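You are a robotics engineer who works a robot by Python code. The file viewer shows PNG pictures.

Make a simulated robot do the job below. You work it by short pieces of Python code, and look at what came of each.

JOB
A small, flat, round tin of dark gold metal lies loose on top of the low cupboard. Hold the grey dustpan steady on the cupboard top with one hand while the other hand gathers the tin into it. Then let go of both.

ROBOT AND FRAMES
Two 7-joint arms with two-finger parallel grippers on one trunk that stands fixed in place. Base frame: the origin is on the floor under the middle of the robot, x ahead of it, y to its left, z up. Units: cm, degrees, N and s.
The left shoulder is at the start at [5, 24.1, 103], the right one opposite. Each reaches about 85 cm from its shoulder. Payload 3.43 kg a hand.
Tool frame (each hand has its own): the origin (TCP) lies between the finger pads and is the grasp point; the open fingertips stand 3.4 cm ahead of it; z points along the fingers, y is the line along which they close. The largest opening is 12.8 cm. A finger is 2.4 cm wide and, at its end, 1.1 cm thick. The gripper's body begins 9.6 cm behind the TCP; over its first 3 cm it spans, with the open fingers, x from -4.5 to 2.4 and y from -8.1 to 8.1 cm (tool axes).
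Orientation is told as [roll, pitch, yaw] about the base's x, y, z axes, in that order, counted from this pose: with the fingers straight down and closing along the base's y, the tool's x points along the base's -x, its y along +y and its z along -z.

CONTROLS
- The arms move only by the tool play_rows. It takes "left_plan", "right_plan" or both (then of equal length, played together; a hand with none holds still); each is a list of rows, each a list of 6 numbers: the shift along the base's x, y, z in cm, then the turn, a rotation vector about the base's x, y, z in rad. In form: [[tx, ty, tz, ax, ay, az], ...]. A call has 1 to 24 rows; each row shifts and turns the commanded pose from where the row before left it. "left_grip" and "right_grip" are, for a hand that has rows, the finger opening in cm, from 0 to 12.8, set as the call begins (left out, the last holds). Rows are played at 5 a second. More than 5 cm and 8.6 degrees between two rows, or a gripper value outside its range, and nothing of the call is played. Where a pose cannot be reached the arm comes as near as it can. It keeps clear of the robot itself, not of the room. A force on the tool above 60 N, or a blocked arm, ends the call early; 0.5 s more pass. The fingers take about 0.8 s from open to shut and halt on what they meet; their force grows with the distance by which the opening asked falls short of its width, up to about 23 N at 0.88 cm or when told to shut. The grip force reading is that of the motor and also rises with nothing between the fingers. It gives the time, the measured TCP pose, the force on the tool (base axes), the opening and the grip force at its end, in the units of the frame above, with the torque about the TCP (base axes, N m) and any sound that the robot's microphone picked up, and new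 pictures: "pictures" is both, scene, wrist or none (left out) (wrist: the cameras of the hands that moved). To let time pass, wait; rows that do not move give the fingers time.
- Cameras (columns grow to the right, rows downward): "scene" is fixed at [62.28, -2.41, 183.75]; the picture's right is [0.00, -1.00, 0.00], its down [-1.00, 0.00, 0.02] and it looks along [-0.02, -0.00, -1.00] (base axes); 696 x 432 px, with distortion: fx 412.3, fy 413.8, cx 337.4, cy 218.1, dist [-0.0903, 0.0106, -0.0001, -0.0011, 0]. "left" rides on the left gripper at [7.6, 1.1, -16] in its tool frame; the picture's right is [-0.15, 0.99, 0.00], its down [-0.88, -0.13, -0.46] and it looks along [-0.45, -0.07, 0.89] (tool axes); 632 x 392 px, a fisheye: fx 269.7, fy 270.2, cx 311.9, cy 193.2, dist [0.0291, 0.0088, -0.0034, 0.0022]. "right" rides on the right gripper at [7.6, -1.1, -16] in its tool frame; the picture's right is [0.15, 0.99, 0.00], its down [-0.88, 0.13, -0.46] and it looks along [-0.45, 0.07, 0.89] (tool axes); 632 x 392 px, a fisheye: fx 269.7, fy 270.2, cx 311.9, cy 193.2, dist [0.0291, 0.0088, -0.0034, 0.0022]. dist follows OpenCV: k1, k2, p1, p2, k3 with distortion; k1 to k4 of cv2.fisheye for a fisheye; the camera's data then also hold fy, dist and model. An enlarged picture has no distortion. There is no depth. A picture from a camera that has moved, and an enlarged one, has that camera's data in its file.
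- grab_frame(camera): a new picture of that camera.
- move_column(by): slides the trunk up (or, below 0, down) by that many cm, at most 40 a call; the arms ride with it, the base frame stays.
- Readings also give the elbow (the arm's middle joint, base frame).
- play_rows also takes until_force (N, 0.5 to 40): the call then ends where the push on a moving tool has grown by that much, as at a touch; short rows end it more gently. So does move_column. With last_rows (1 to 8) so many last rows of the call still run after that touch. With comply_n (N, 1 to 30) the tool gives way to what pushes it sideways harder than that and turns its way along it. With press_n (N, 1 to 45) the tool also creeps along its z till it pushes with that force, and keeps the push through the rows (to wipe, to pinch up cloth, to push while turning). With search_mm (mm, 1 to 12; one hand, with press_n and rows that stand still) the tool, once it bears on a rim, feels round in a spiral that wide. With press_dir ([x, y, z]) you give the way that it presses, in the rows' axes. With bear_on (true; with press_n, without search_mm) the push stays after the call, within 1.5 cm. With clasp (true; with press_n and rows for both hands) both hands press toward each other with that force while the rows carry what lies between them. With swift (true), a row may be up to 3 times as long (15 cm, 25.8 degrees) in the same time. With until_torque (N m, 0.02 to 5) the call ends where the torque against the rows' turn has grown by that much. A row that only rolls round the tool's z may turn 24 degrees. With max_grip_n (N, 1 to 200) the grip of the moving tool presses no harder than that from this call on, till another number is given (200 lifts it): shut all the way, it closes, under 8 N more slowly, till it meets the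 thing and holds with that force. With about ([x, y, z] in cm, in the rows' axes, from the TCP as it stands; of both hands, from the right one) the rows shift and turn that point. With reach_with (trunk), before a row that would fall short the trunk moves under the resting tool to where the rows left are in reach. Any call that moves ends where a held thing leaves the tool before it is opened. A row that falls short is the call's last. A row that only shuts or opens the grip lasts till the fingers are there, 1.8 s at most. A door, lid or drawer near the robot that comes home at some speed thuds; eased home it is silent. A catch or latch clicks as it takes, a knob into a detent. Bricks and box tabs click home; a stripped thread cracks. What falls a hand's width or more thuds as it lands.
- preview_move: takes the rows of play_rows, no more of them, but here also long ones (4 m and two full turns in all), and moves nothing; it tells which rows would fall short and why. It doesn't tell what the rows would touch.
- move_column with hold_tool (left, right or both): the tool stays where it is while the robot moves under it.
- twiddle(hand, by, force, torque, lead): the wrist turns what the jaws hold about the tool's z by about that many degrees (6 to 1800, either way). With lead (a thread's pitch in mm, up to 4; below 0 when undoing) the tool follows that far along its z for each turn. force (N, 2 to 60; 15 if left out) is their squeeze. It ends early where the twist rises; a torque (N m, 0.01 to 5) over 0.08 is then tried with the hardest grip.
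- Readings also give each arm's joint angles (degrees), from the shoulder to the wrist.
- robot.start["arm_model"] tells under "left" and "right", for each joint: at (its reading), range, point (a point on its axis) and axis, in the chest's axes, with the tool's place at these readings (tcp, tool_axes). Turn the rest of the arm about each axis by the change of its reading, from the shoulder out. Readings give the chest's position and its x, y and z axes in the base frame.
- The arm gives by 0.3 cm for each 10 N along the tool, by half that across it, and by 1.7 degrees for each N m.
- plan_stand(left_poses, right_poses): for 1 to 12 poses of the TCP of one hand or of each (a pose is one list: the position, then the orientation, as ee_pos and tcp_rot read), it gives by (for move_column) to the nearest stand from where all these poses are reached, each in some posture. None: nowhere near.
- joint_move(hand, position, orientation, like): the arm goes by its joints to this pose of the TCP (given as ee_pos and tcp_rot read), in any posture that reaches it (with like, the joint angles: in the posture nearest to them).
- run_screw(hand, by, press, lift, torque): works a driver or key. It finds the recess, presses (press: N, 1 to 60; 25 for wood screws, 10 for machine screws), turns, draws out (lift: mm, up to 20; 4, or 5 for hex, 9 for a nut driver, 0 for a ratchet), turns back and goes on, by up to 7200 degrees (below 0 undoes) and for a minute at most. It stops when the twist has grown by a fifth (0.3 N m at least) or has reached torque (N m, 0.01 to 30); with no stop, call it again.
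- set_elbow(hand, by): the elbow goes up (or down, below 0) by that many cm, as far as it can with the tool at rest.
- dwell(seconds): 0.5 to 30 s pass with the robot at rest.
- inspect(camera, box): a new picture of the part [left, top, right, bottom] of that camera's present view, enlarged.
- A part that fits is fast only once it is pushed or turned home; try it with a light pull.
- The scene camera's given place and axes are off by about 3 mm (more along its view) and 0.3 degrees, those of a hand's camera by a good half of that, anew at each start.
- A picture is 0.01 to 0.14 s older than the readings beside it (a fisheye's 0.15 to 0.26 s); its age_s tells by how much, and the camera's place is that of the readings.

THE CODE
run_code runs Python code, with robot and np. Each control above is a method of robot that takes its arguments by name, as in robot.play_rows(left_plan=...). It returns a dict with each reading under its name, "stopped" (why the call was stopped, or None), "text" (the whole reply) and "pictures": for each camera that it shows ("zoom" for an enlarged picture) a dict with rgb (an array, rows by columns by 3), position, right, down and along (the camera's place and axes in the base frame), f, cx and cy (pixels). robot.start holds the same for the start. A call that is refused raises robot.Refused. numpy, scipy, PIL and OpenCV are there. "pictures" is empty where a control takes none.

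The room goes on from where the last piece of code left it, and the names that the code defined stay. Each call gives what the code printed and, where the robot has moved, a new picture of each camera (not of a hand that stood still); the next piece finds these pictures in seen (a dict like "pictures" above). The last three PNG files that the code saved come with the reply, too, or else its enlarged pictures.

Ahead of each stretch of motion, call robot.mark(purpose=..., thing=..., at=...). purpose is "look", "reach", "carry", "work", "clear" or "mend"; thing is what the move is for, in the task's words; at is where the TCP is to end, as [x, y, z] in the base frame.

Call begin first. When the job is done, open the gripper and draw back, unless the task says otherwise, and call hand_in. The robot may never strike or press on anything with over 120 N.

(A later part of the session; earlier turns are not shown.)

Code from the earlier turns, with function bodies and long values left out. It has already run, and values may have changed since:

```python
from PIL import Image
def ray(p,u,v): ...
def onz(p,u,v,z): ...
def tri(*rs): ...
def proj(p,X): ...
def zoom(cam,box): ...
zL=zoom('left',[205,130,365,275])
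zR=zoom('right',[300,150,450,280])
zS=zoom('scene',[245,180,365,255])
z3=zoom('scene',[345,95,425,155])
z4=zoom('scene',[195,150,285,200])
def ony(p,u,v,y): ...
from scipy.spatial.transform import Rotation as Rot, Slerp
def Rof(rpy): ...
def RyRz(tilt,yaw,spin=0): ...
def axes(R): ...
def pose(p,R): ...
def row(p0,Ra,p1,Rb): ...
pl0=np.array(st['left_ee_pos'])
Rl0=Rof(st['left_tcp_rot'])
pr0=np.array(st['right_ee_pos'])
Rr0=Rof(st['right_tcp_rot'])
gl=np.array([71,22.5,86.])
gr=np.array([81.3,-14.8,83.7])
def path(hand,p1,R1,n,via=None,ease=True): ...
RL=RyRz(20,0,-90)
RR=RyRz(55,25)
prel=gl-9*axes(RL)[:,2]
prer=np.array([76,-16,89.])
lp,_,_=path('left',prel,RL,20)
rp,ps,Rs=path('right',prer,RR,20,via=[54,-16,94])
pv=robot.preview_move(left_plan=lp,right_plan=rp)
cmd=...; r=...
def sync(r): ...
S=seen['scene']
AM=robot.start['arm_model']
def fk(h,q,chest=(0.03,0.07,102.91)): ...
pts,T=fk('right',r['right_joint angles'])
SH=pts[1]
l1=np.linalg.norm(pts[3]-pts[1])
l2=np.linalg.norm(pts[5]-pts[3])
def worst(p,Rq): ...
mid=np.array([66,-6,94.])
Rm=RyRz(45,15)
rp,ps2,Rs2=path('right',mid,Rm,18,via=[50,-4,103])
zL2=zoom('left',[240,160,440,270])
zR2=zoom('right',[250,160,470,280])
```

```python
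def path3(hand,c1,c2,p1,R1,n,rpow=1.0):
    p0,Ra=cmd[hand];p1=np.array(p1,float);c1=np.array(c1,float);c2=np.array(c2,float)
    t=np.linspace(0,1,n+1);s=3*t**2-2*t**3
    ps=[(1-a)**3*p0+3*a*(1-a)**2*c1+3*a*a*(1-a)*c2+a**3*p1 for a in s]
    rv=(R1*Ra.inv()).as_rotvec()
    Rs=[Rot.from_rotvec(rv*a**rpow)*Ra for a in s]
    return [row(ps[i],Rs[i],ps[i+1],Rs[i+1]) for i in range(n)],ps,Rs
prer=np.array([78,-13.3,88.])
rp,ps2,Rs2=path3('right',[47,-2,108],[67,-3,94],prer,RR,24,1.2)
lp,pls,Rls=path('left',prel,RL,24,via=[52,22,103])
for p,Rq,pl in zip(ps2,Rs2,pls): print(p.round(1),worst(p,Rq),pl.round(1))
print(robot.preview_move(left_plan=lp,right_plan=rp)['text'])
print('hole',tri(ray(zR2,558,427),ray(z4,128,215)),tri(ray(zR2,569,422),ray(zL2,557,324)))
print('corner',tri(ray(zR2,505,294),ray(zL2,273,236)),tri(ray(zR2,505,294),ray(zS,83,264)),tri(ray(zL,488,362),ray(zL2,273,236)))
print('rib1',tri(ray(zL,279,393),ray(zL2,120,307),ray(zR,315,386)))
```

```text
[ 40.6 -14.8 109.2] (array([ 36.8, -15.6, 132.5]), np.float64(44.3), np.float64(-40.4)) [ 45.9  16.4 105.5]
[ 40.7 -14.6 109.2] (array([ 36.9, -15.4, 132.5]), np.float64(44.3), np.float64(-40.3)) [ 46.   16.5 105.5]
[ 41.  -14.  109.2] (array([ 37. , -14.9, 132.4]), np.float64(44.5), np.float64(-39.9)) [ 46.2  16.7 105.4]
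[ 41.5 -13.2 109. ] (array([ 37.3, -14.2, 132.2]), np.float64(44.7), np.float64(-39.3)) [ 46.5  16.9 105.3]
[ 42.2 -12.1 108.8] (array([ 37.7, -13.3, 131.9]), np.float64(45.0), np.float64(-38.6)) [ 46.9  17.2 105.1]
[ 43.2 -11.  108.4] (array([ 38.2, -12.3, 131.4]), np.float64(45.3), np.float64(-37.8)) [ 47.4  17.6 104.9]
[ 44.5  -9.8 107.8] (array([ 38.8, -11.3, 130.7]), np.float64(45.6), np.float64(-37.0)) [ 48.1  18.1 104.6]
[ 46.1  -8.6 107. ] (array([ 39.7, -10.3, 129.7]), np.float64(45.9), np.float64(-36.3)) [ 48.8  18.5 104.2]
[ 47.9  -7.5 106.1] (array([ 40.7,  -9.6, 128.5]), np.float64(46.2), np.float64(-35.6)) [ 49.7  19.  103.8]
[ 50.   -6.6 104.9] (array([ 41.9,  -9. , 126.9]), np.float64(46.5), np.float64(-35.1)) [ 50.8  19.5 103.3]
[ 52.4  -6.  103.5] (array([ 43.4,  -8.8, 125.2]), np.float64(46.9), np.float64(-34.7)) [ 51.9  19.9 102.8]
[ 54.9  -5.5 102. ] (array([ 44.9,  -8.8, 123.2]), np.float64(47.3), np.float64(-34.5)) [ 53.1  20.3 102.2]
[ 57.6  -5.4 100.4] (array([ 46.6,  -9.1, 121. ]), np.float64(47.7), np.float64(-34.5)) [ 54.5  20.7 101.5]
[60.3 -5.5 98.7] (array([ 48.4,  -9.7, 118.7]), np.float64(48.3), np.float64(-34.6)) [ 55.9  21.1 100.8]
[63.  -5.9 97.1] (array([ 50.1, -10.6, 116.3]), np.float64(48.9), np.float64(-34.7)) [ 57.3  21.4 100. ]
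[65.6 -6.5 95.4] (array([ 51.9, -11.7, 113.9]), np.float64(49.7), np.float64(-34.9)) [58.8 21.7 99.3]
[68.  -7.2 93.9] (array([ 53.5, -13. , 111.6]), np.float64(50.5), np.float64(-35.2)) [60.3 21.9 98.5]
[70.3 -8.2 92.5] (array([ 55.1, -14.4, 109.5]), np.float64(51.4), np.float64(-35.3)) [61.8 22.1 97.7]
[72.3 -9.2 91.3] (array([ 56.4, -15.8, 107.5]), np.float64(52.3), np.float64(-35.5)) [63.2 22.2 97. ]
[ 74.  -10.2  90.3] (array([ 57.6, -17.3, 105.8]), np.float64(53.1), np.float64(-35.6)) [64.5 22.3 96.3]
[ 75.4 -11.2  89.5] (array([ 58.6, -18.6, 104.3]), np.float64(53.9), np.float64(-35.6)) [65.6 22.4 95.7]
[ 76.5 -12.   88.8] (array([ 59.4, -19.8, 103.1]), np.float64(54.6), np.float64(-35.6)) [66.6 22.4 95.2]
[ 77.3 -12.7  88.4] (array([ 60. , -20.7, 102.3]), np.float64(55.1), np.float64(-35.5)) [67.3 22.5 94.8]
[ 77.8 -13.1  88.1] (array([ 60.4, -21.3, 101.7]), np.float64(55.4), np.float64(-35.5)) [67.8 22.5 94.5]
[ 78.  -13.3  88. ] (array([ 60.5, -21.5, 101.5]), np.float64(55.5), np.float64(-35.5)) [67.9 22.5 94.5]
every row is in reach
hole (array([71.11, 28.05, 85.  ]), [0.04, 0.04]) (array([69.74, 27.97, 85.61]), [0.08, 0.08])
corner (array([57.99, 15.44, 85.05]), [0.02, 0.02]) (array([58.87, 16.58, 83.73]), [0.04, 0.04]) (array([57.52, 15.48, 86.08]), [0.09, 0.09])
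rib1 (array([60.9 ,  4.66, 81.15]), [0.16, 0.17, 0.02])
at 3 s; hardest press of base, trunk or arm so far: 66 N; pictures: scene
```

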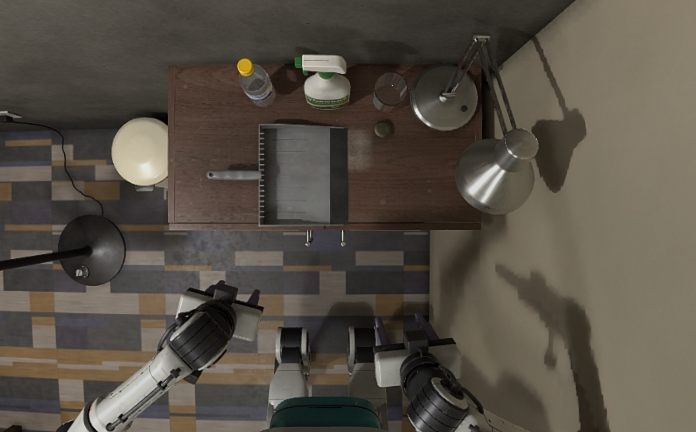

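```python
gl=np.array([70.4,22.3,85.5]);prel=gl-9*axes(RL)[:,2]
lp,pls,Rls=path('left',prel,RL,24,via=[52,22,103])
robot.mark(purpose='reach',thing='grey dustpan',at=[float(a) for a in prel])
r=robot.play_rows(left_plan=lp,right_plan=rp)
print(r['text'])
if r['stopped']: sync(r)
else: cmd={'left':[prel,RL],'right':[prer,RR]}
```

```text
clock: 7.9
left_ee_pos: [67.27, 22.25, 93.88]
left_tcp_rot: [20.3, 0.0, -90.0]
left_force: [0.0, 0.2, -0.2]
left_torque: [-0.01, 0.05, -0.01]
left_opening: 5.98
left_grip_force: 0.1
left_joint angles: [112.3, 24.2, -109.3, 55.8, 102.1, -76.0, -60.3]
left_elbow: [32.22, 35.07, 113.44]
right_ee_pos: [77.94, -13.41, 88.04]
right_tcp_rot: [-0.2, -55.0, 25.2]
right_force: [-1.1, -0.3, 1.2]
right_torque: [-0.01, 0.0, -0.02]
right_opening: 6.47
right_grip_force: 0.1
right_joint angles: [99.0, 23.3, -112.6, 57.0, 96.8, -24.5, 12.7]
right_elbow: [33.61, -34.7, 107.0]
left joints allow a turn about the tool's z of: [110.0, -240.0]
right joints allow a turn about the tool's z of: [190.0, -180.0]
trunk travel left (down, up): [-20.0, 20.1]
chest position: [0.04, 0.06, 102.95]
chest axes: [[1.0, 0.0, 0.0], [0.0, 1.0, 0.0001], [0.0, -0.0001, 1.0]]
hardest press of base, trunk or arm so far: 66 N
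stops so far: 1
at 8 s; hardest press of base, trunk or arm so far: 66 N; pictures: scene, right, left
```

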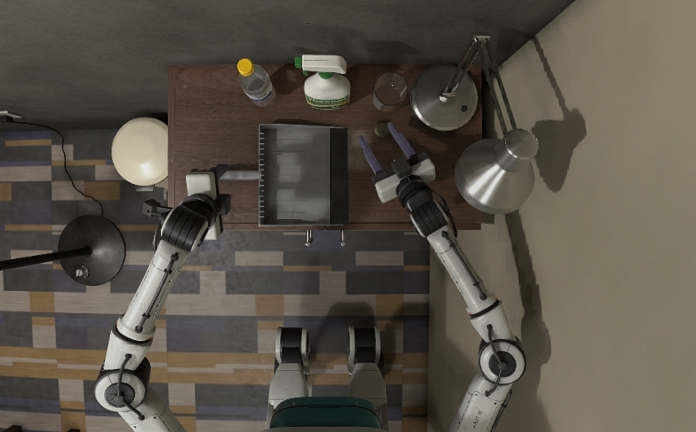

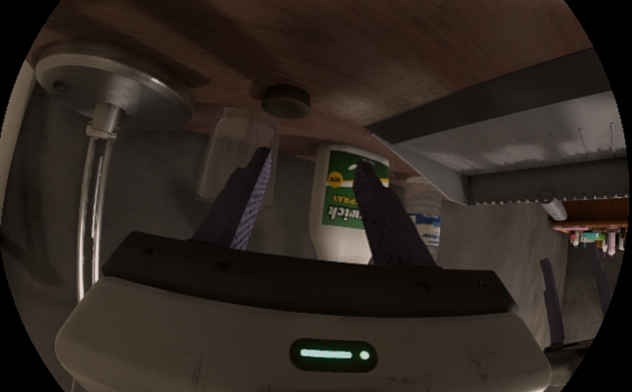

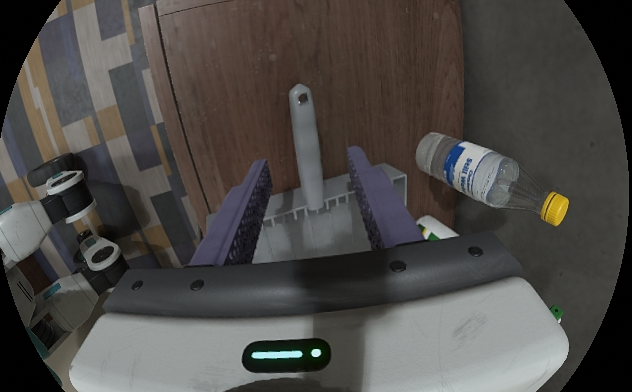

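```python
last=r
L3=seen['left'];R3=seen['right'];S3=seen['scene']
zL3=zoom('left',[235,75,385,235]);zR3=zoom('right',[245,65,395,165]);zR4=zoom('right',[500,150,610,250])
```

```text
at 8 s; hardest press of base, trunk or arm so far: 66 N; pictures: 049_zoom.png, 050_zoom.png, 051_zoom.png
```

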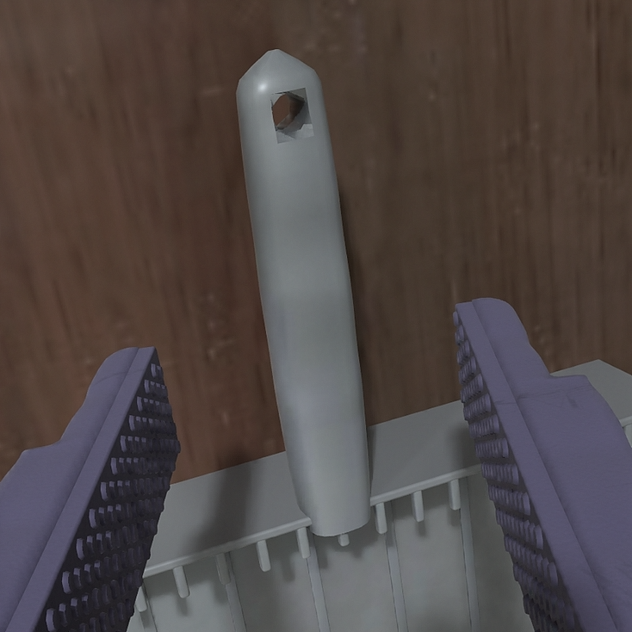

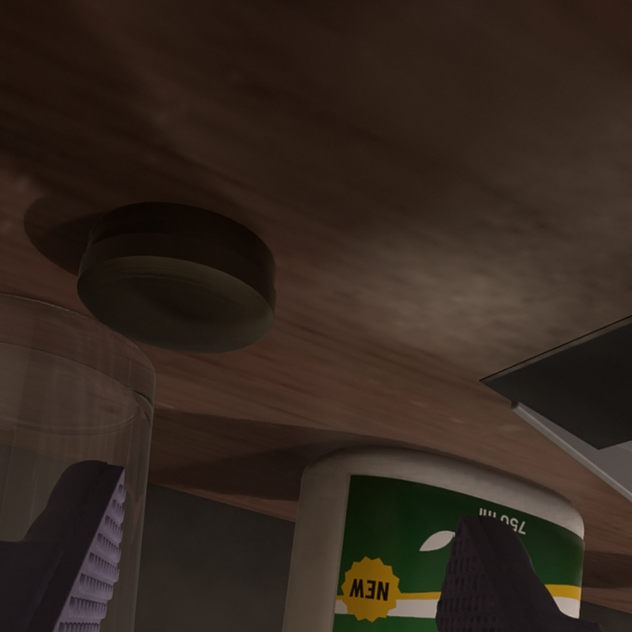

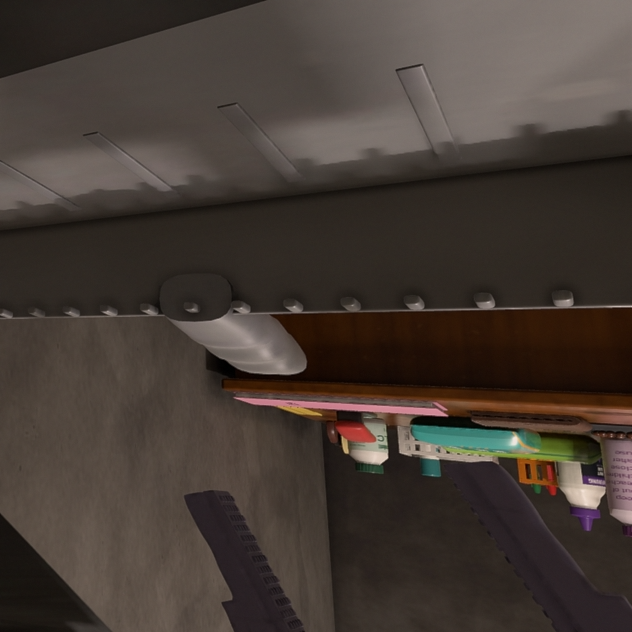

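```python
print('mid tooth tip L3-R',tri(ray(zL3,344,544),ray(zR4,189,307)),'L3-S',tri(ray(zL3,344,544),ray(z4,537,219)),'R-S',tri(ray(zR4,189,307),ray(z4,537,219)))
print('hole L3-R2',tri(ray(zL3,293,115),ray(zR2,558,427)),'L3-S',tri(ray(zL3,293,115),ray(z4,128,215)))
print('tip',tri(ray(zL3,276,50),ray(zR2,569,422),ray(zL2,557,324)))
print('tin top R-S',tri(ray(zR3,176,305),ray(z3,329,246)))
print('lip corner R-S',tri(ray(zR3,480,380),ray(z3,82,242)))
print('rib3 R4-R0-L0',tri(ray(zR4,409,67),ray(zL,302,484),ray(zR,290,460)),'R4-S',tri(ray(zR4,409,67),ray(zS,354,48)))
print('rib2 R4-R0-L0',tri(ray(zR4,409,67),ray(zL,291,440),ray(zR,302,424)),'R4-S',tri(ray(zR4,409,67),ray(zS,354,118)))
zS3=zoom('scene',[345,105,425,175]);zS4=zoom('scene',[140,155,270,250])
Tr=axes(Rof(r['right_tcp_rot']));pr=np.array(r['right_ee_pos'])
for sy in (1,-1):
  for sx in (1,-1):
    X=pr+Tr@np.array([1.2*sx,sy*3.235,3.4]);print(sx,sy,X.round(2),proj(zS3,X).round(0),proj(zR3,X).round(0))
Tl=axes(Rof(r['left_tcp_rot']));pl=np.array(r['left_ee_pos'])
for sy in (1,-1):
  for sx in (1,-1):
    X=pl+Tl@np.array([1.2*sx,sy*2.99,3.4]);print(sx,sy,X.round(2),proj(zL3,X).round(0),proj(zR4,X).round(0))
```

```text
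mid tooth tip L3-R (array([70.35, 14.52, 84.69]), [0.23, 0.23]) L3-S (array([70.5 , 14.97, 85.14]), [0.52, 0.52]) R-S (array([70.88, 15.23, 84.64]), [0.16, 0.16])
hole L3-R2 (array([70.18, 27.02, 85.91]), [0.04, 0.04]) L3-S (array([70.53, 27.29, 86.47]), [0.53, 0.53])
tip (array([70.18, 28.29, 85.21]), [0.14, 0.17, 0.22])
tin top R-S (array([ 82.99, -13.89,  80.73]), [0.15, 0.15])
lip corner R-S (array([83.32, -5.15, 79.65]), [0.05, 0.05])
rib3 R4-R0-L0 (array([65.69,  4.39, 81.56]), [1.44, 0.83, 0.68]) R4-S (array([66.35,  5.56, 80.27]), [1.74, 1.74])
rib2 R4-R0-L0 (array([64.39,  4.6 , 80.65]), [0.16, 0.22, 0.27]) R4-S (array([64.83,  5.5 , 80.23]), [0.23, 0.23])
1 1 [78.47 -9.6  85.1 ] [237. 241.] [446. 506.]
-1 1 [79.72 -9.01 87.07] [226. 200.] [421. 615.]
1 -1 [ 81.21 -15.46  85.11] [388. 171.] [117. 459.]
-1 -1 [ 82.46 -14.87  87.08] [379. 128.] [108. 573.]
1 1 [71.25 23.45 91.73] [461. 309.] [236. 489.]
-1 1 [71.25 21.05 91.73] [470. 417.] [220. 488.]
1 -1 [65.65 23.45 89.65] [171. 351.] [456. 464.]
-1 -1 [65.65 21.05 89.65] [195. 454.] [448. 462.]
at 8 s; hardest press of base, trunk or arm so far: 66 N; pictures: 052_zoom.png, 053_zoom.png
```

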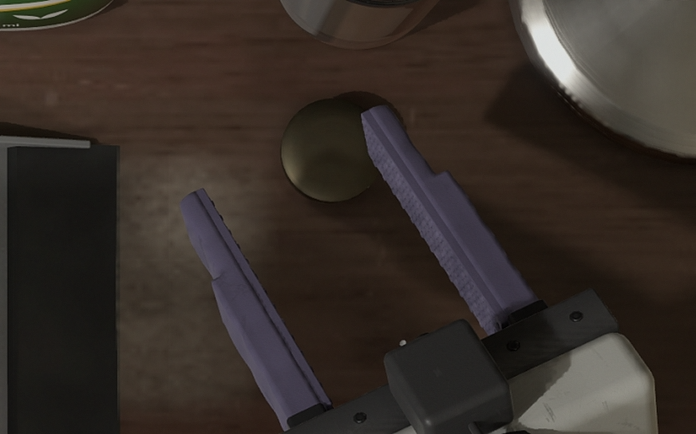

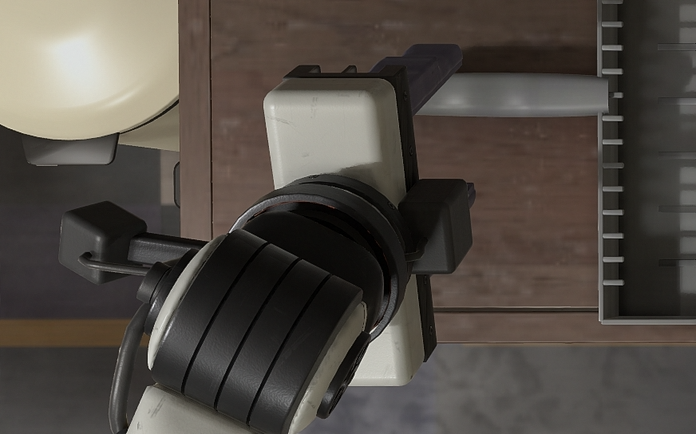

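```python
def off(p,X,uv):
    o,d=ray(p,*uv);X=np.array(X);return (X-o)-d*((X-o)@d)
oS=(off(zS3,[79.72,-9.01,87.07],(204,189))+off(zS3,[82.46,-14.87,87.08],(361,112)))/2
oR=Tr.T@((off(zR3,[78.47,-9.6,85.1],(461,516))+off(zR3,[81.21,-15.46,85.11],(124,466)))/2)
oL=Tl.T@((off(zL3,[71.25,23.45,91.73],(455,305))+off(zL3,[65.65,23.45,89.65],(154,347)))/2)
print(oS,oR,oL)
def cam_ax(p): return np.array([p['right'],p['down'],p['along']]).T
def C(p,o): q=dict(p);q['position']=np.array(p['position'])+o;return q
cS=lambda p:C(p,oS*1.04)
cR=lambda p:C(p,Tr@oR)
cL=lambda p:C(p,Tl@oL)
print('tooth',tri(ray(cL(zL3),344,544),ray(cR(zR4),189,307),ray(cS(z4),537,219)))
print('hole',tri(ray(cL(zL3),293,115),ray(cS(z4),128,215),ray(zR2,558,427)))
print('tip',tri(ray(cL(zL3),276,50),ray(cS(z4),88,218),ray(zR2,569,422),ray(zL2,557,324)))
print('tin top',tri(ray(cR(zR3),176,305),ray(cS(z3),329,246)))
print('lip corner',tri(ray(cR(zR3),480,380),ray(cS(z3),82,242)))
print('wall tip top',tri(ray(cR(zR3),515,406),ray(cS(z3),48,240)))
print('lip inner',tri(ray(cR(zR3),597,448),ray(cS(zS3),8,148)))
print('rib2',tri(ray(cR(zR4),409,67),ray(cS(zS),354,118)))
for z in (80,80.2):print('tin near bottom',onz(cR(zR3),186,204,z))
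print('tin near top',onz(cR(zR3),180,258,81.4),'glass',onz(cS(z3),352,128,80.1))
def onx(p,u,v,x):
    o,d=ray(p,u,v);return o+d*(x-o[0])/d[0]
print('handle root',[ony(cR(zR4),*q,15.3).round(2) for q in [(160,297),(232,297),(196,272),(196,321)]])
print('handle edges',[onz(cL(zL3),*q,85.0).round(2) for q in [(262,310),(352,298),(280,420),(364,410)]])
a=zoom('right',[355,85,455,160])['rgb'];b=zoom('right',[255,75,320,125])['rgb']
g=lambda a:(255*(a/255.)**0.55).astype('uint8')[::-1,::-1]
Image.fromarray(np.hstack([g(a),g(b)])).save('a.png')
```

```text
[-0.50568836 -0.77010036 -0.03460264] [ 0.11926166 -0.2288117   0.06818575] [-0.11133037  0.20749184 -0.00424693]
tooth (array([70.52, 14.36, 84.59]), [0.15, 0.15, 0.03])
hole (array([70.4 , 26.97, 85.87]), [0.11, 0.14, 0.22])
tip (array([70.38, 28.33, 85.11]), [0.15, 0.15, 0.29, 0.23])
tin top (array([ 82.34, -14.53,  81.02]), [0.01, 0.01])
lip corner (array([82.72, -5.93, 79.89]), [0.03, 0.03])
wall tip top (array([82.72, -4.72, 80.24]), [0.02, 0.02])
lip inner (array([82.64, -1.51, 80.49]), [0.2, 0.2])
rib2 (array([64.59,  4.67, 80.34]), [0.06, 0.06])
tin near bottom [ 80.31602842 -15.38671931  80.        ]
tin near bottom [ 79.9925835  -15.50553706  80.2       ]
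tin near top [ 79.77904226 -15.54865197  81.4       ] glass [ 86.66550025 -15.42770567  80.1       ]
handle root [array([71.69, 15.3 , 84.  ]), array([69.71, 15.3 , 84.11]), array([70.64, 15.3 , 83.02]), array([70.69, 15.3 , 85.04])]
handle edges [array([69.07, 22.21, 85.  ]), array([71.56, 21.92, 85.  ]), array([69.01, 19.07, 85.  ]), array([71.45, 18.66, 85.  ])]
at 8 s; hardest press of base, trunk or arm so far: 66 N; pictures: a.png
```

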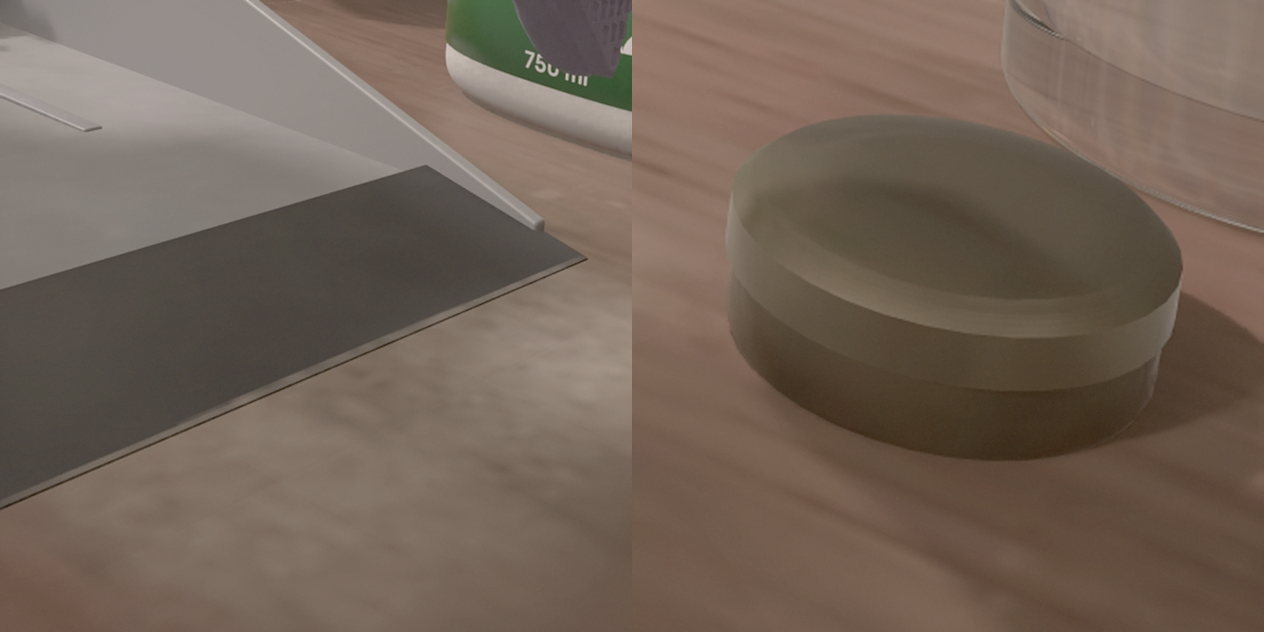

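```python
RP=Rot.from_euler('z',25,degrees=True)*Rot.from_euler('x',5,degrees=True)*Rot.from_euler('y',-55,degrees=True)
hd=np.array([np.cos(np.radians(25)),np.sin(np.radians(25)),0]);nn=np.array([-hd[1],hd[0],0])
CORN=np.array([1.2,-3.235,3.4])
def tcp_for(c,Rq=None): return np.array(c,float)-axes(RP if Rq is None else Rq)@CORN
def corner(r): return np.array(r['right_ee_pos'])+axes(Rof(r['right_tcp_rot']))@CORN
tin=np.array([82.3,-14.55,0])
c0=tin-2.9*nn+0.25*hd;c0[2]=80.3
gr=tcp_for(c0);gl=np.array([70.0,21.8,85.7])
print(gr,worst(gr,RP))
lp,_,_=path('left',gl,RL,12)
rp,ps,Rs=path('right',gr,RP,12,via=gr+np.array([-0.6,0,4.0]))
for p,Rq in zip(ps,Rs):
    c=p+axes(Rq)@CORN;print(round((c-tin)@nn,2),round((c-tin)@hd,2),round(c[2],2))
pv=robot.preview_move(left_plan=lp,right_plan=rp);print(pv['text'])
if 'every row' in pv['text']:
    robot.mark(purpose='reach',thing='grey dustpan',at=[float(a) for a in gl])
    r=robot.play_rows(left_plan=lp,right_plan=rp,until_force=6)
    print(r['text'],corner(r))
    if r['stopped']: sync(r)
    else: cmd={'left':[gl,RL],'right':[gr,RP]}
    zL5=zoom('left',[235,110,395,260]);zR5=zoom('right',[235,105,395,215]);zS5=zoom('scene',[345,95,425,165])
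```

```text
[ 80.59787151 -15.26973445  83.50392967] (array([ 63.6, -24.5,  97. ]), np.float64(58.8), np.float64(-32.5))
-0.28 -1.27 85.07
-0.38 -1.23 85.04
-0.64 -1.13 84.95
-1.01 -0.98 84.78
-1.42 -0.79 84.5
-1.83 -0.6 84.09
-2.19 -0.4 83.56
-2.48 -0.22 82.91
-2.68 -0.06 82.21
-2.81 0.07 81.51
-2.87 0.17 80.89
-2.89 0.23 80.46
-2.9 0.25 80.3
every row is in reach
clock: 12.1
left_ee_pos: [69.99, 21.81, 85.64]
left_tcp_rot: [20.3, 0.1, -90.0]
left_force: [1.0, -0.4, 0.2]
left_torque: [-0.02, -0.01, -0.03]
left_opening: 5.98
left_grip_force: 0.1
left_joint angles: [103.2, 20.4, -110.8, 49.1, 100.5, -68.2, -62.1]
left_elbow: [34.21, 33.12, 109.03]
right_ee_pos: [80.57, -15.33, 83.4]
right_tcp_rot: [8.4, -55.0, 18.5]
right_force: [-0.2, 1.2, -0.1]
right_torque: [-0.03, -0.01, 0.01]
right_opening: 6.47
right_grip_force: 0.2
right_joint angles: [86.3, 19.5, -96.7, 39.1, 110.0, -28.2, -13.6]
right_elbow: [34.83, -32.61, 100.77]
left joints allow a turn about the tool's z of: [110.0, -240.0]
right joints allow a turn about the tool's z of: [200.0, -160.0]
trunk travel left (down, up): [-20.0, 20.1]
chest position: [0.04, 0.07, 102.93]
chest axes: [[1.0, 0.0, 0.0], [0.0, 1.0, 0.0], [0.0, 0.0, 1.0]]
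hardest press of base, trunk or arm so far: 66 N
stops so far: 1 [ 83.75511345 -17.1152158   80.21671838]
at 12 s; hardest press of base, trunk or arm so far: 66 N; pictures: scene, right, left, 058_zoom.png, 059_zoom.png, 060_zoom.png
```

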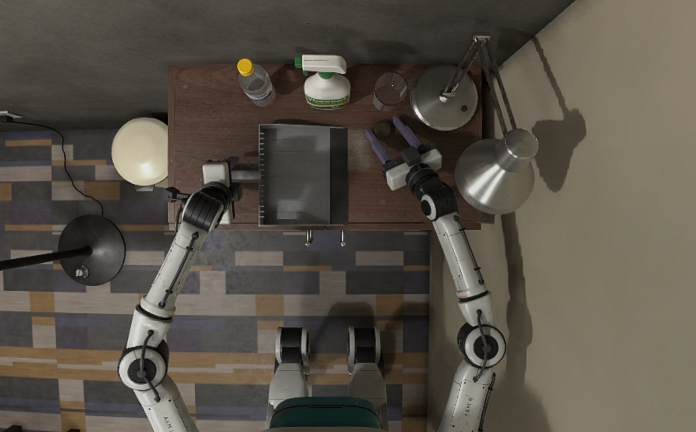

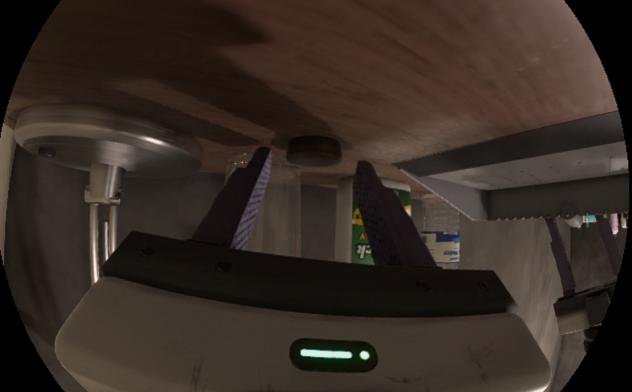

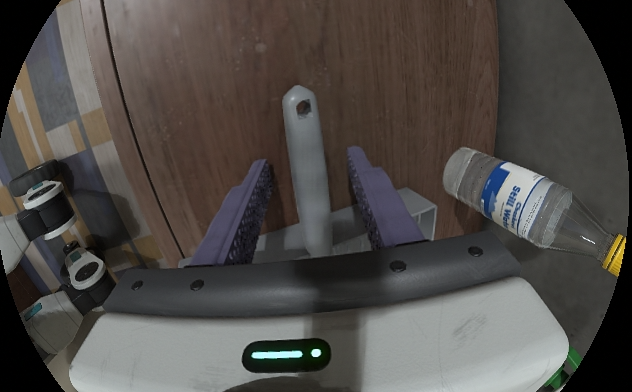

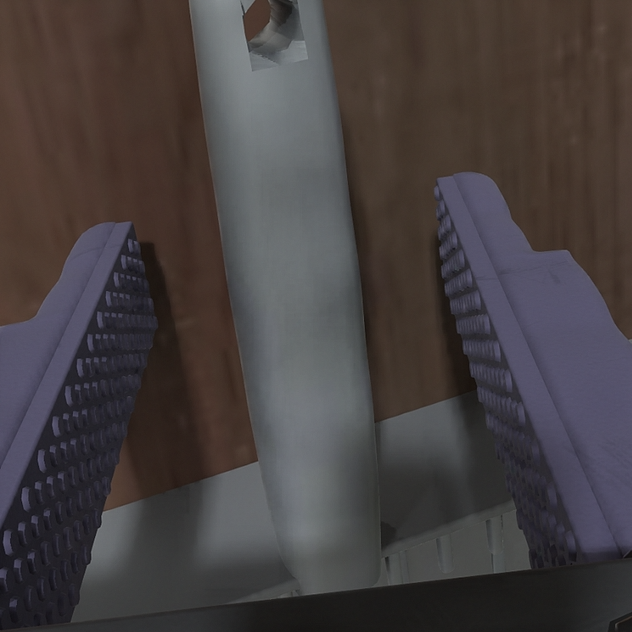

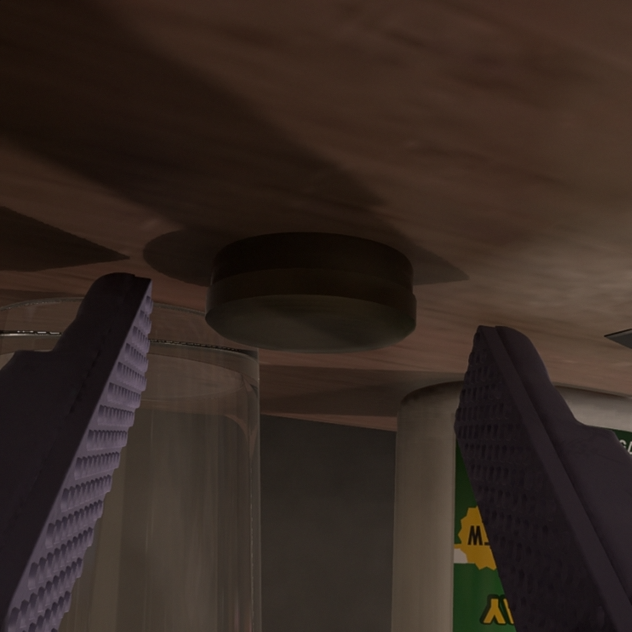

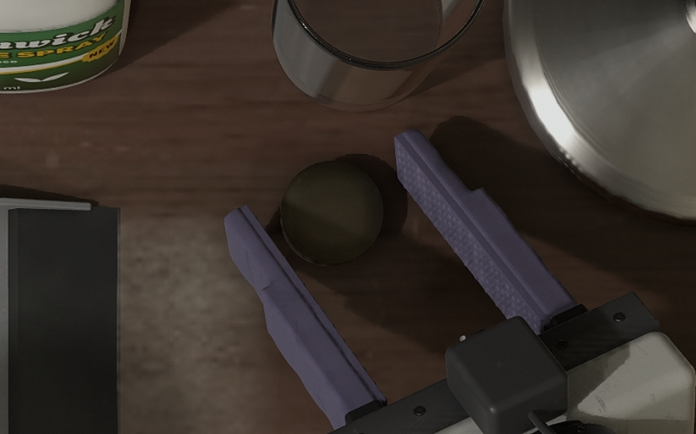

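```python
last=r
def fixR(p,r): return C(p,axes(Rof(r['right_tcp_rot']))@oR)
def fixL(p,r): return C(p,axes(Rof(r['left_tcp_rot']))@oL)
T5=axes(Rof(r['left_tcp_rot']));p5=np.array(r['left_ee_pos'])
for a,b in [((222,250),(355,238)),((236,340),(366,325)),((249,420),(374,405))]:
    m=(np.array(a)+b)/2
    X=onz(fixL(zL5,r),*m,84.6);print(X.round(2),(T5.T@(X-p5)).round(2))
print('hole corner',tri(ray(fixL(zL5,r),252,71),ray(cL(zL3),277,142)))
print('tin top',tri(ray(fixR(zR5,r),311,321),ray(cS(z3),329,246)),tri(ray(fixR(zR5,r),311,321),ray(cR(zR3),176,305)))
print('lip corner',tri(ray(fixR(zR5,r),604,336),ray(cS(z3),82,242)),tri(ray(fixR(zR5,r),604,336),ray(cR(zR3),480,380)))
o,d=ray(fixR(zR5,r),311,232);print('near bottom',o+d*(((tin-o)@hd-2.0)/(d@hd)))
o,d=ray(fixR(zR5,r),311,268);print('near lid',o+d*(((tin-o)@hd-2.08)/(d@hd)))
o,d=ray(fixR(zR5,r),311,295);print('near top',o+d*(((tin-o)@hd-2.08)/(d@hd)))
print(proj(cS(zS5),corner(r)),proj(fixR(zR5,r),corner(r)))
```

```text
[70.48 22.83 84.6 ] [1.02 0.1  1.15]
[70.44 21.04 84.6 ] [-0.77  0.07  1.13]
[70.39 19.29 84.6 ] [-2.52  0.01  1.11]
hole corner (array([69.4 , 26.64, 87.86]), [0.03, 0.03])
tin top (array([ 82.36, -14.52,  80.77]), [0.03, 0.03]) (array([ 82.89, -14.26,  80.67]), [0.09, 0.09])
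lip corner (array([82.74, -5.91, 79.64]), [0.01, 0.01]) (array([83.26, -5.46, 79.53]), [0.09, 0.09])
near bottom [ 80.57599622 -15.58526513  79.66410258]
near lid [ 80.49611278 -15.60325067  80.36219873]
near top [ 80.48852348 -15.58697535  80.85979761]
[392.65263256 180.58392132] [163.38255339 287.87703289]
at 12 s; hardest press of base, trunk or arm so far: 66 N; pictures: none, as the robot has not moved
```

```python
robot.mark(purpose='reach',thing='grey dustpan',at=[float(a) for a in gl])
r=robot.play_rows(left_plan=[[0]*6],left_grip=0,max_grip_n=16)
print(r['text'])
zS6=zoom('scene',[235,100,425,240]);zR6=zoom('right',[380,100,520,200]);zL6=zoom('left',[235,110,395,260])
```

```text
clock: 13.7
left_ee_pos: [69.97, 21.94, 85.7]
left_tcp_rot: [20.0, 0.2, -90.2]
left_force: [-0.5, 0.9, 0.6]
left_mean force: [-0.19, -0.19, 0.06]
left_torque: [0.01, 0.12, -0.15]
left_opening: 2.78
left_grip_force: 15.1
left_joint angles: [103.2, 20.4, -110.8, 48.9, 100.7, -68.5, -62.6]
left_elbow: [34.17, 32.93, 109.05]
right_ee_pos: [80.57, -15.31, 83.43]
right_tcp_rot: [8.4, -55.0, 18.5]
right_force: [-0.2, 0.3, 0.1]
right_mean force: [0.04, -0.1, 0.23]
right_torque: [0.0, 0.01, 0.0]
right_opening: 6.47
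right_grip_force: 0.1
right_joint angles: [86.3, 19.5, -96.8, 39.1, 110.0, -28.2, -13.6]
right_elbow: [34.83, -32.61, 100.77]
left joints allow a turn about the tool's z of: [110.0, -240.0]
trunk travel left (down, up): [-20.0, 20.1]
chest position: [0.04, 0.07, 102.93]
chest axes: [[1.0, 0.0, 0.0], [0.0, 1.0, 0.0], [0.0, 0.0, 1.0]]
hardest press of base, trunk or arm so far: 66 N
stops so far: 1
at 14 s; hardest press of base, trunk or arm so far: 66 N; pictures: scene, left, 063_zoom.png, 064_zoom.png, 065_zoom.png
```

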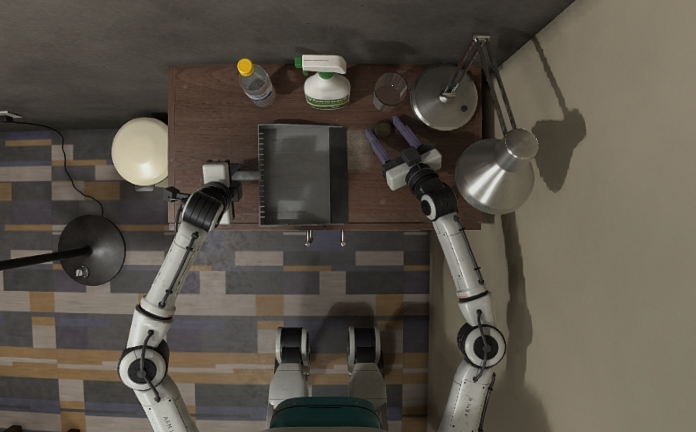

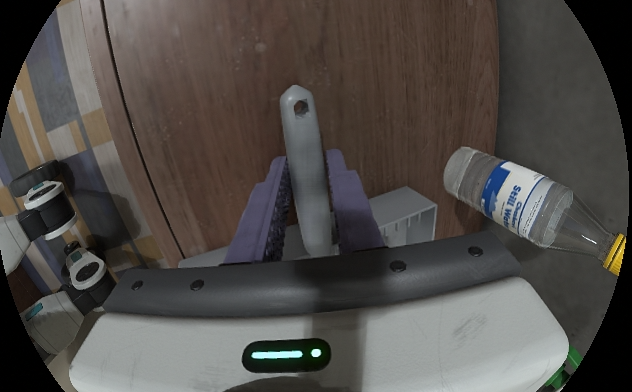

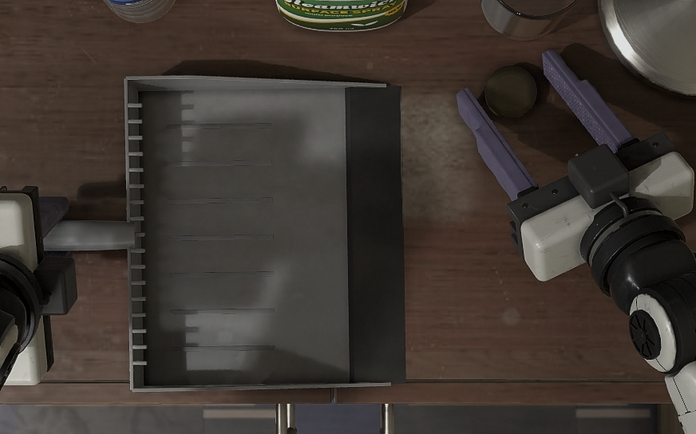

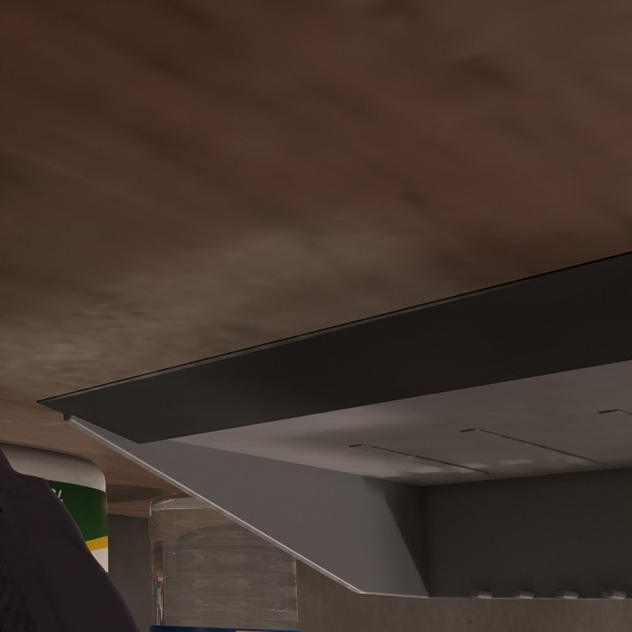

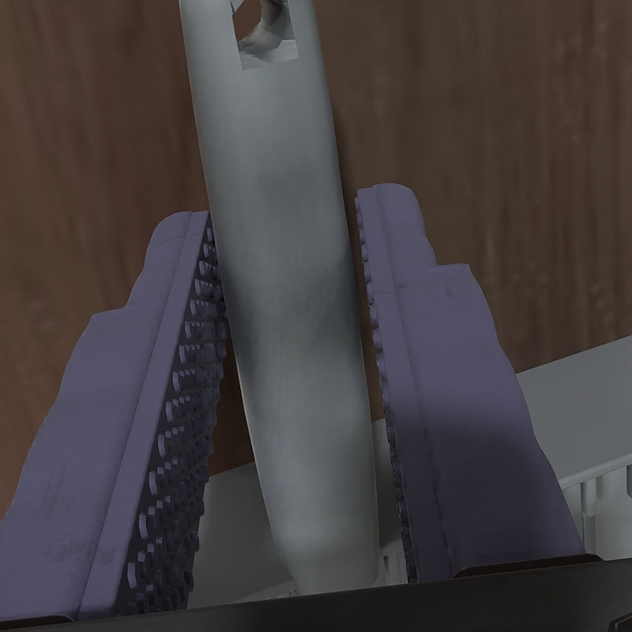

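```python
o,d=ray(zR5,604,336);X=o+d*((82.7-o[0])/d[0]);print('lip corner before',proj(zR6,X),'now (37,402)')
p1=gr+9.5*nn
rp,_,_=path('right',p1,RP,16)
robot.mark(purpose='work',thing='tin',at=[float(a) for a in p1])
r=robot.play_rows(right_plan=rp,until_force=4)
print(r['text'],corner(r))
if r['stopped']: cmd['right']=[np.array(r['right_ee_pos']),Rof(r['right_tcp_rot'])]
else: cmd['right']=[p1,RP]
zR7=zoom('right',[235,105,395,215]);zS7=zoom('scene',[315,105,395,175])
```

```text
lip corner before [ 36.44928358 395.6783436 ] now (37,402)
clock: 18.6
left_ee_pos: [69.94, 22.21, 85.68]
left_tcp_rot: [19.5, 0.1, -90.0]
left_force: [-0.1, 1.4, 0.2]
left_torque: [0.01, 0.05, 0.0]
left_opening: 2.75
left_grip_force: 14.2
left_joint angles: [103.2, 20.3, -110.6, 48.3, 100.9, -69.0, -62.9]
left_elbow: [34.17, 32.93, 109.05]
right_ee_pos: [76.84, -7.2, 83.59]
right_tcp_rot: [8.0, -54.5, 18.2]
right_force: [-0.2, -0.6, -0.3]
right_torque: [-0.04, 0.0, -0.02]
right_opening: 6.49
right_grip_force: 0.4
right_joint angles: [97.4, 16.3, -119.4, 56.5, 93.6, -17.9, 27.1]
right_elbow: [34.99, -31.05, 105.81]
right joints allow a turn about the tool's z of: [190.0, -190.0]
trunk travel left (down, up): [-20.0, 20.1]
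chest position: [0.05, 0.04, 102.85]
chest axes: [[1.0, 0.0, 0.0], [0.0, 1.0, 0.0], [0.0, 0.0, 1.0]]
hardest press of base, trunk or arm so far: 66 N
stops so far: 1
stopped in row 16 (right hand): the force on the tool changed by as much as was asked; the commanded pose now lies on the row's line, as far along as the tool got [79.98291872 -9.04077562 80.39643898]
at 19 s; hardest press of base, trunk or arm so far: 66 N; pictures: scene, right, 068_zoom.png, 069_zoom.png
```

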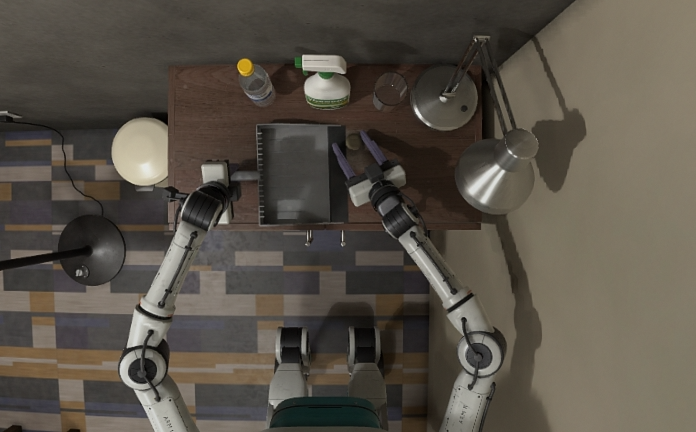

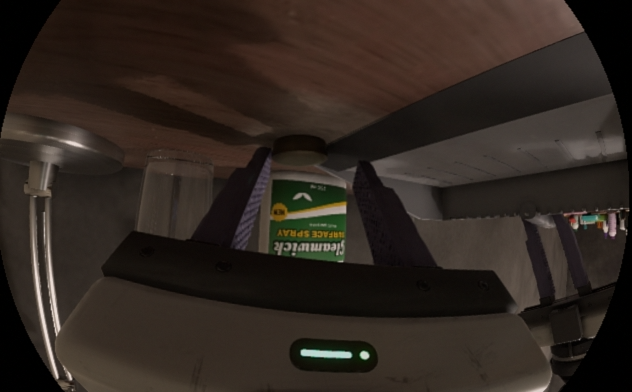

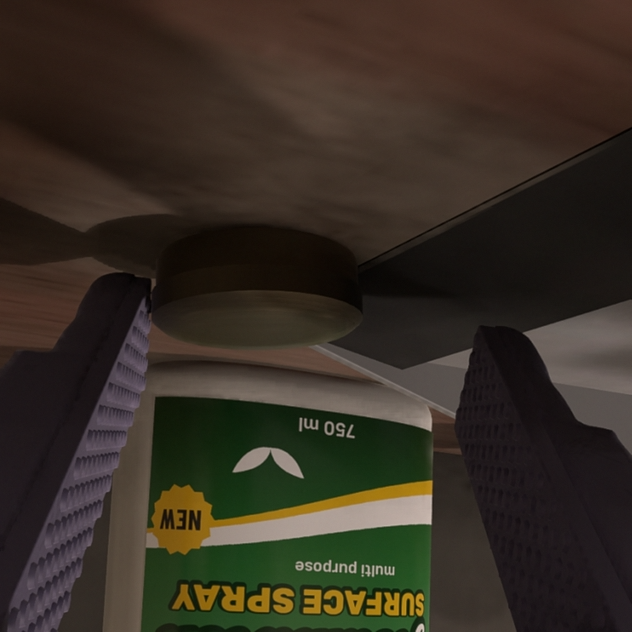

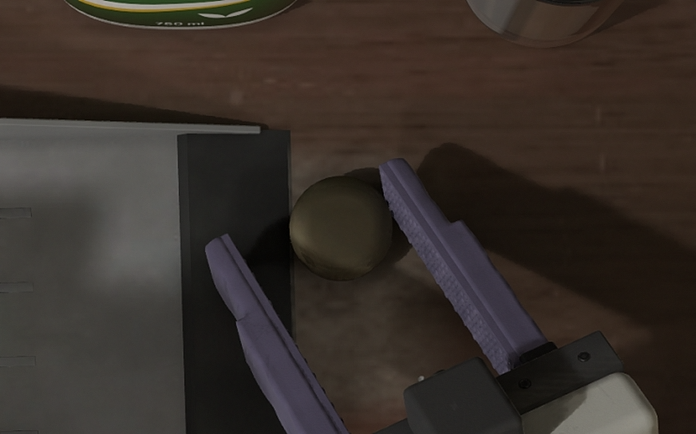

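```python
last=r
a=zoom('right',[305,115,365,175])['rgb'];b=zoom('right',[400,50,520,130])['rgb']
Image.fromarray(np.hstack([g(a),g(b)])).save('a.png')
a=zoom('right',[490,170,610,290])['rgb'];b=zoom('left',[225,150,445,280])['rgb']
Image.fromarray(np.hstack([g(a),g(b)])).save('b.png')
```

```text
at 19 s; hardest press of base, trunk or arm so far: 66 N; pictures: a.png, b.png
```

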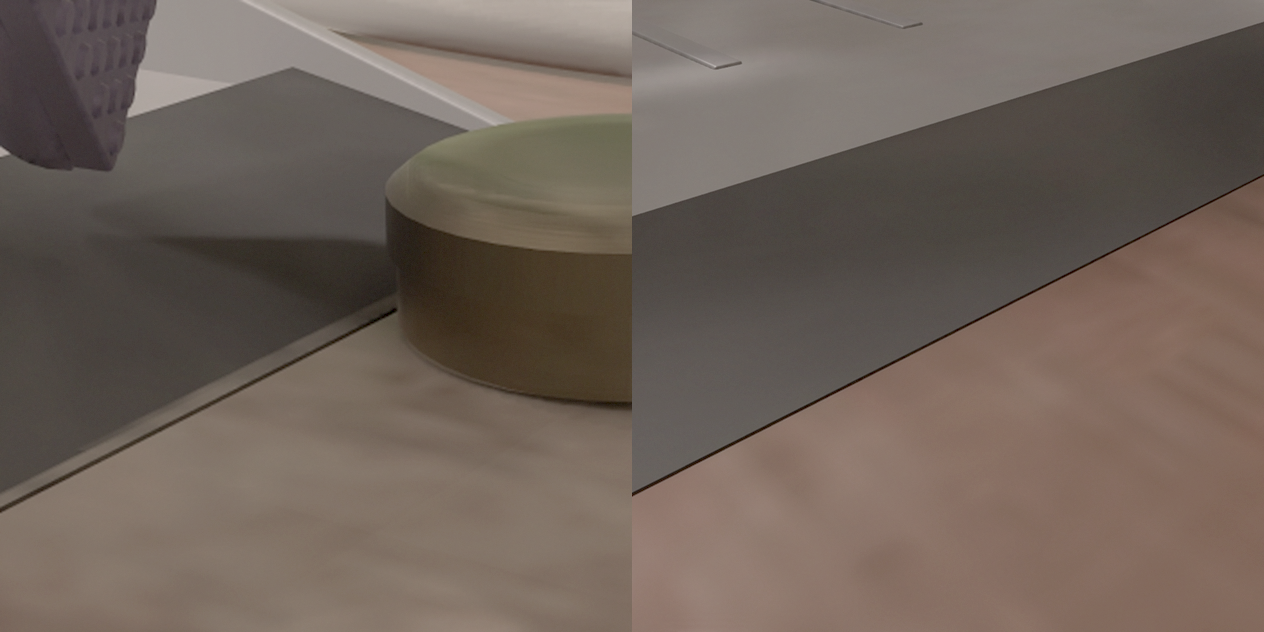

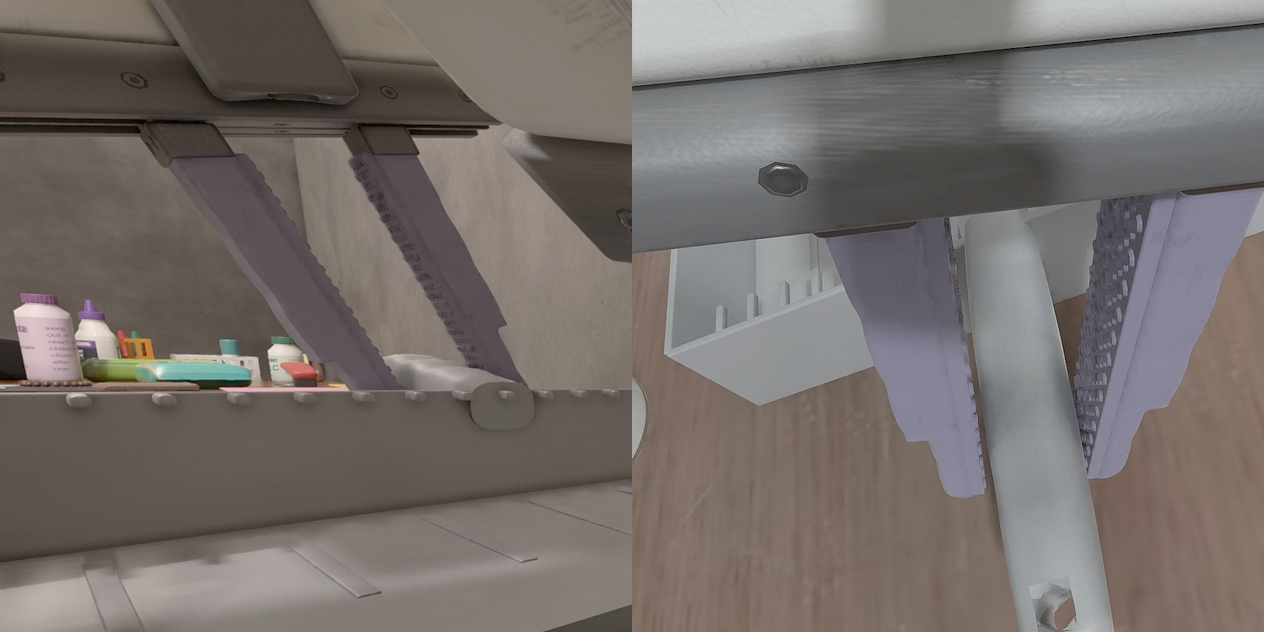

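```python
za=zoom('right',[305,115,365,175]);zb=zoom('right',[268,115,338,175])
Image.fromarray(np.hstack([g(za['rgb']),g(zb['rgb'])])).crop((250,180,1264,450)).resize((2028,540),Image.BICUBIC).save('a.png')
F=lambda q:(631-q[0],631-q[1])
pts=np.array([onz(za,*F(q),79.8) for q in [(402,338),(420,357),(450,373),(500,389),(560,398),(628,403)]]);print(pts.round(2))
lip=np.array([onz(za,*F(q),79.8) for q in [(0,513),(200,412),(394,312)]]);print(lip.round(2))
print('scene tin',onz(cS(zS7),341,228,81).round(2),'lip',onz(cS(zS7),290,131,79.8).round(2),onz(cS(zS7),295,430,79.8).round(2))
```

```text
[[78.13 -5.43 79.8 ]
 [77.82 -5.81 79.8 ]
 [77.63 -6.22 79.8 ]
 [77.55 -6.74 79.8 ]
 [77.66 -7.24 79.8 ]
 [77.88 -7.74 79.8 ]]
[[73.42 -5.16 79.8 ]
 [75.75 -5.1  79.8 ]
 [78.68 -5.   79.8 ]]
scene tin [79.12 -7.37 81.  ] lip [83.28 -5.33 79.8 ] [71.07 -5.54 79.8 ]
at 19 s; hardest press of base, trunk or arm so far: 66 N; pictures: none, as the robot has not moved
```

```python
def rot_about(p,Rq,pt,rv):
    D=Rot.from_rotvec(np.radians(rv));pt=np.array(pt,float)
    return D.apply(p-pt)+pt,D*Rq
pl1,Rl1=rot_about(gl,RL,[70.4,-5.4,79.8],[1.5,0,0])
pl1,Rl1=rot_about(pl1,Rl1,[70.4,21.8,85.3],[1.2,0.4,0]);print(pl1)
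lp,_,_=path('left',pl1,Rl1,3)
robot.mark(purpose='work',thing='grey dustpan',at=[float(a) for a in pl1])
r=robot.play_rows(left_plan=lp);cmd['left']=[pl1,Rl1]
print(r['left_force'],r['left_torque'],r['left_ee_pos'],r['right_force'])
cmd['right']=[gr+((np.array(last['right_ee_pos'])-gr)@nn)*nn,RP]
p2=cmd['right'][0]+2.0*nn
rp,_,_=path('right',p2,RP,6,ease=False)
robot.mark(purpose='work',thing='tin',at=[float(a) for a in p2])
r=robot.play_rows(right_plan=rp,until_force=8)
print(r['text'],corner(r))
if r['stopped']: cmd['right']=[gr+((np.array(r['right_ee_pos'])-gr)@nn)*nn,RP]
else: cmd['right']=[p2,RP]
zR8=zoom('right',[255,105,375,195]);zS8=zoom('scene',[315,105,395,175])
```

```text
[70.00774635 21.61299621 86.40908342]
[0.2, 1.4, 0.2] [-0.24, 0.17, 0.13] [69.91, 21.85, 86.41] [-0.1, -1.4, 0.0]
clock: 21.3
left_ee_pos: [69.85, 22.27, 86.31]
left_tcp_rot: [19.0, 3.0, -89.9]
left_force: [-0.9, 0.0, -0.7]
left_torque: [-0.06, 0.06, -0.02]
left_opening: 2.74
left_grip_force: 14.2
left_joint angles: [103.9, 18.6, -111.2, 46.9, 99.7, -71.4, -62.9]
left_elbow: [34.36, 32.1, 109.29]
right_ee_pos: [76.61, -6.69, 83.73]
right_tcp_rot: [8.1, -54.8, 18.4]
right_force: [0.4, -0.5, 0.8]
right_torque: [-0.02, 0.0, -0.04]
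right_opening: 6.47
right_grip_force: 0.1
right_joint angles: [97.8, 16.2, -119.9, 57.5, 91.5, -17.4, 29.7]
right_elbow: [35.11, -31.04, 106.18]
right joints allow a turn about the tool's z of: [190.0, -200.0]
trunk travel left (down, up): [-20.0, 20.1]
chest position: [0.06, 0.05, 102.85]
chest axes: [[1.0, 0.0, -0.0002], [0.0, 1.0, -0.0001], [0.0002, 0.0001, 1.0]]
hardest press of base, trunk or arm so far: 66 N
stops so far: 1
stopped in row 6 (right hand): the force on the tool changed by as much as was asked; the commanded pose now lies on the row's line, as far along as the tool got [79.77674639 -8.50697279 80.5463618 ]
at 21 s; hardest press of base, trunk or arm so far: 66 N; pictures: scene, right, left, 079_zoom.png, 080_zoom.png
```

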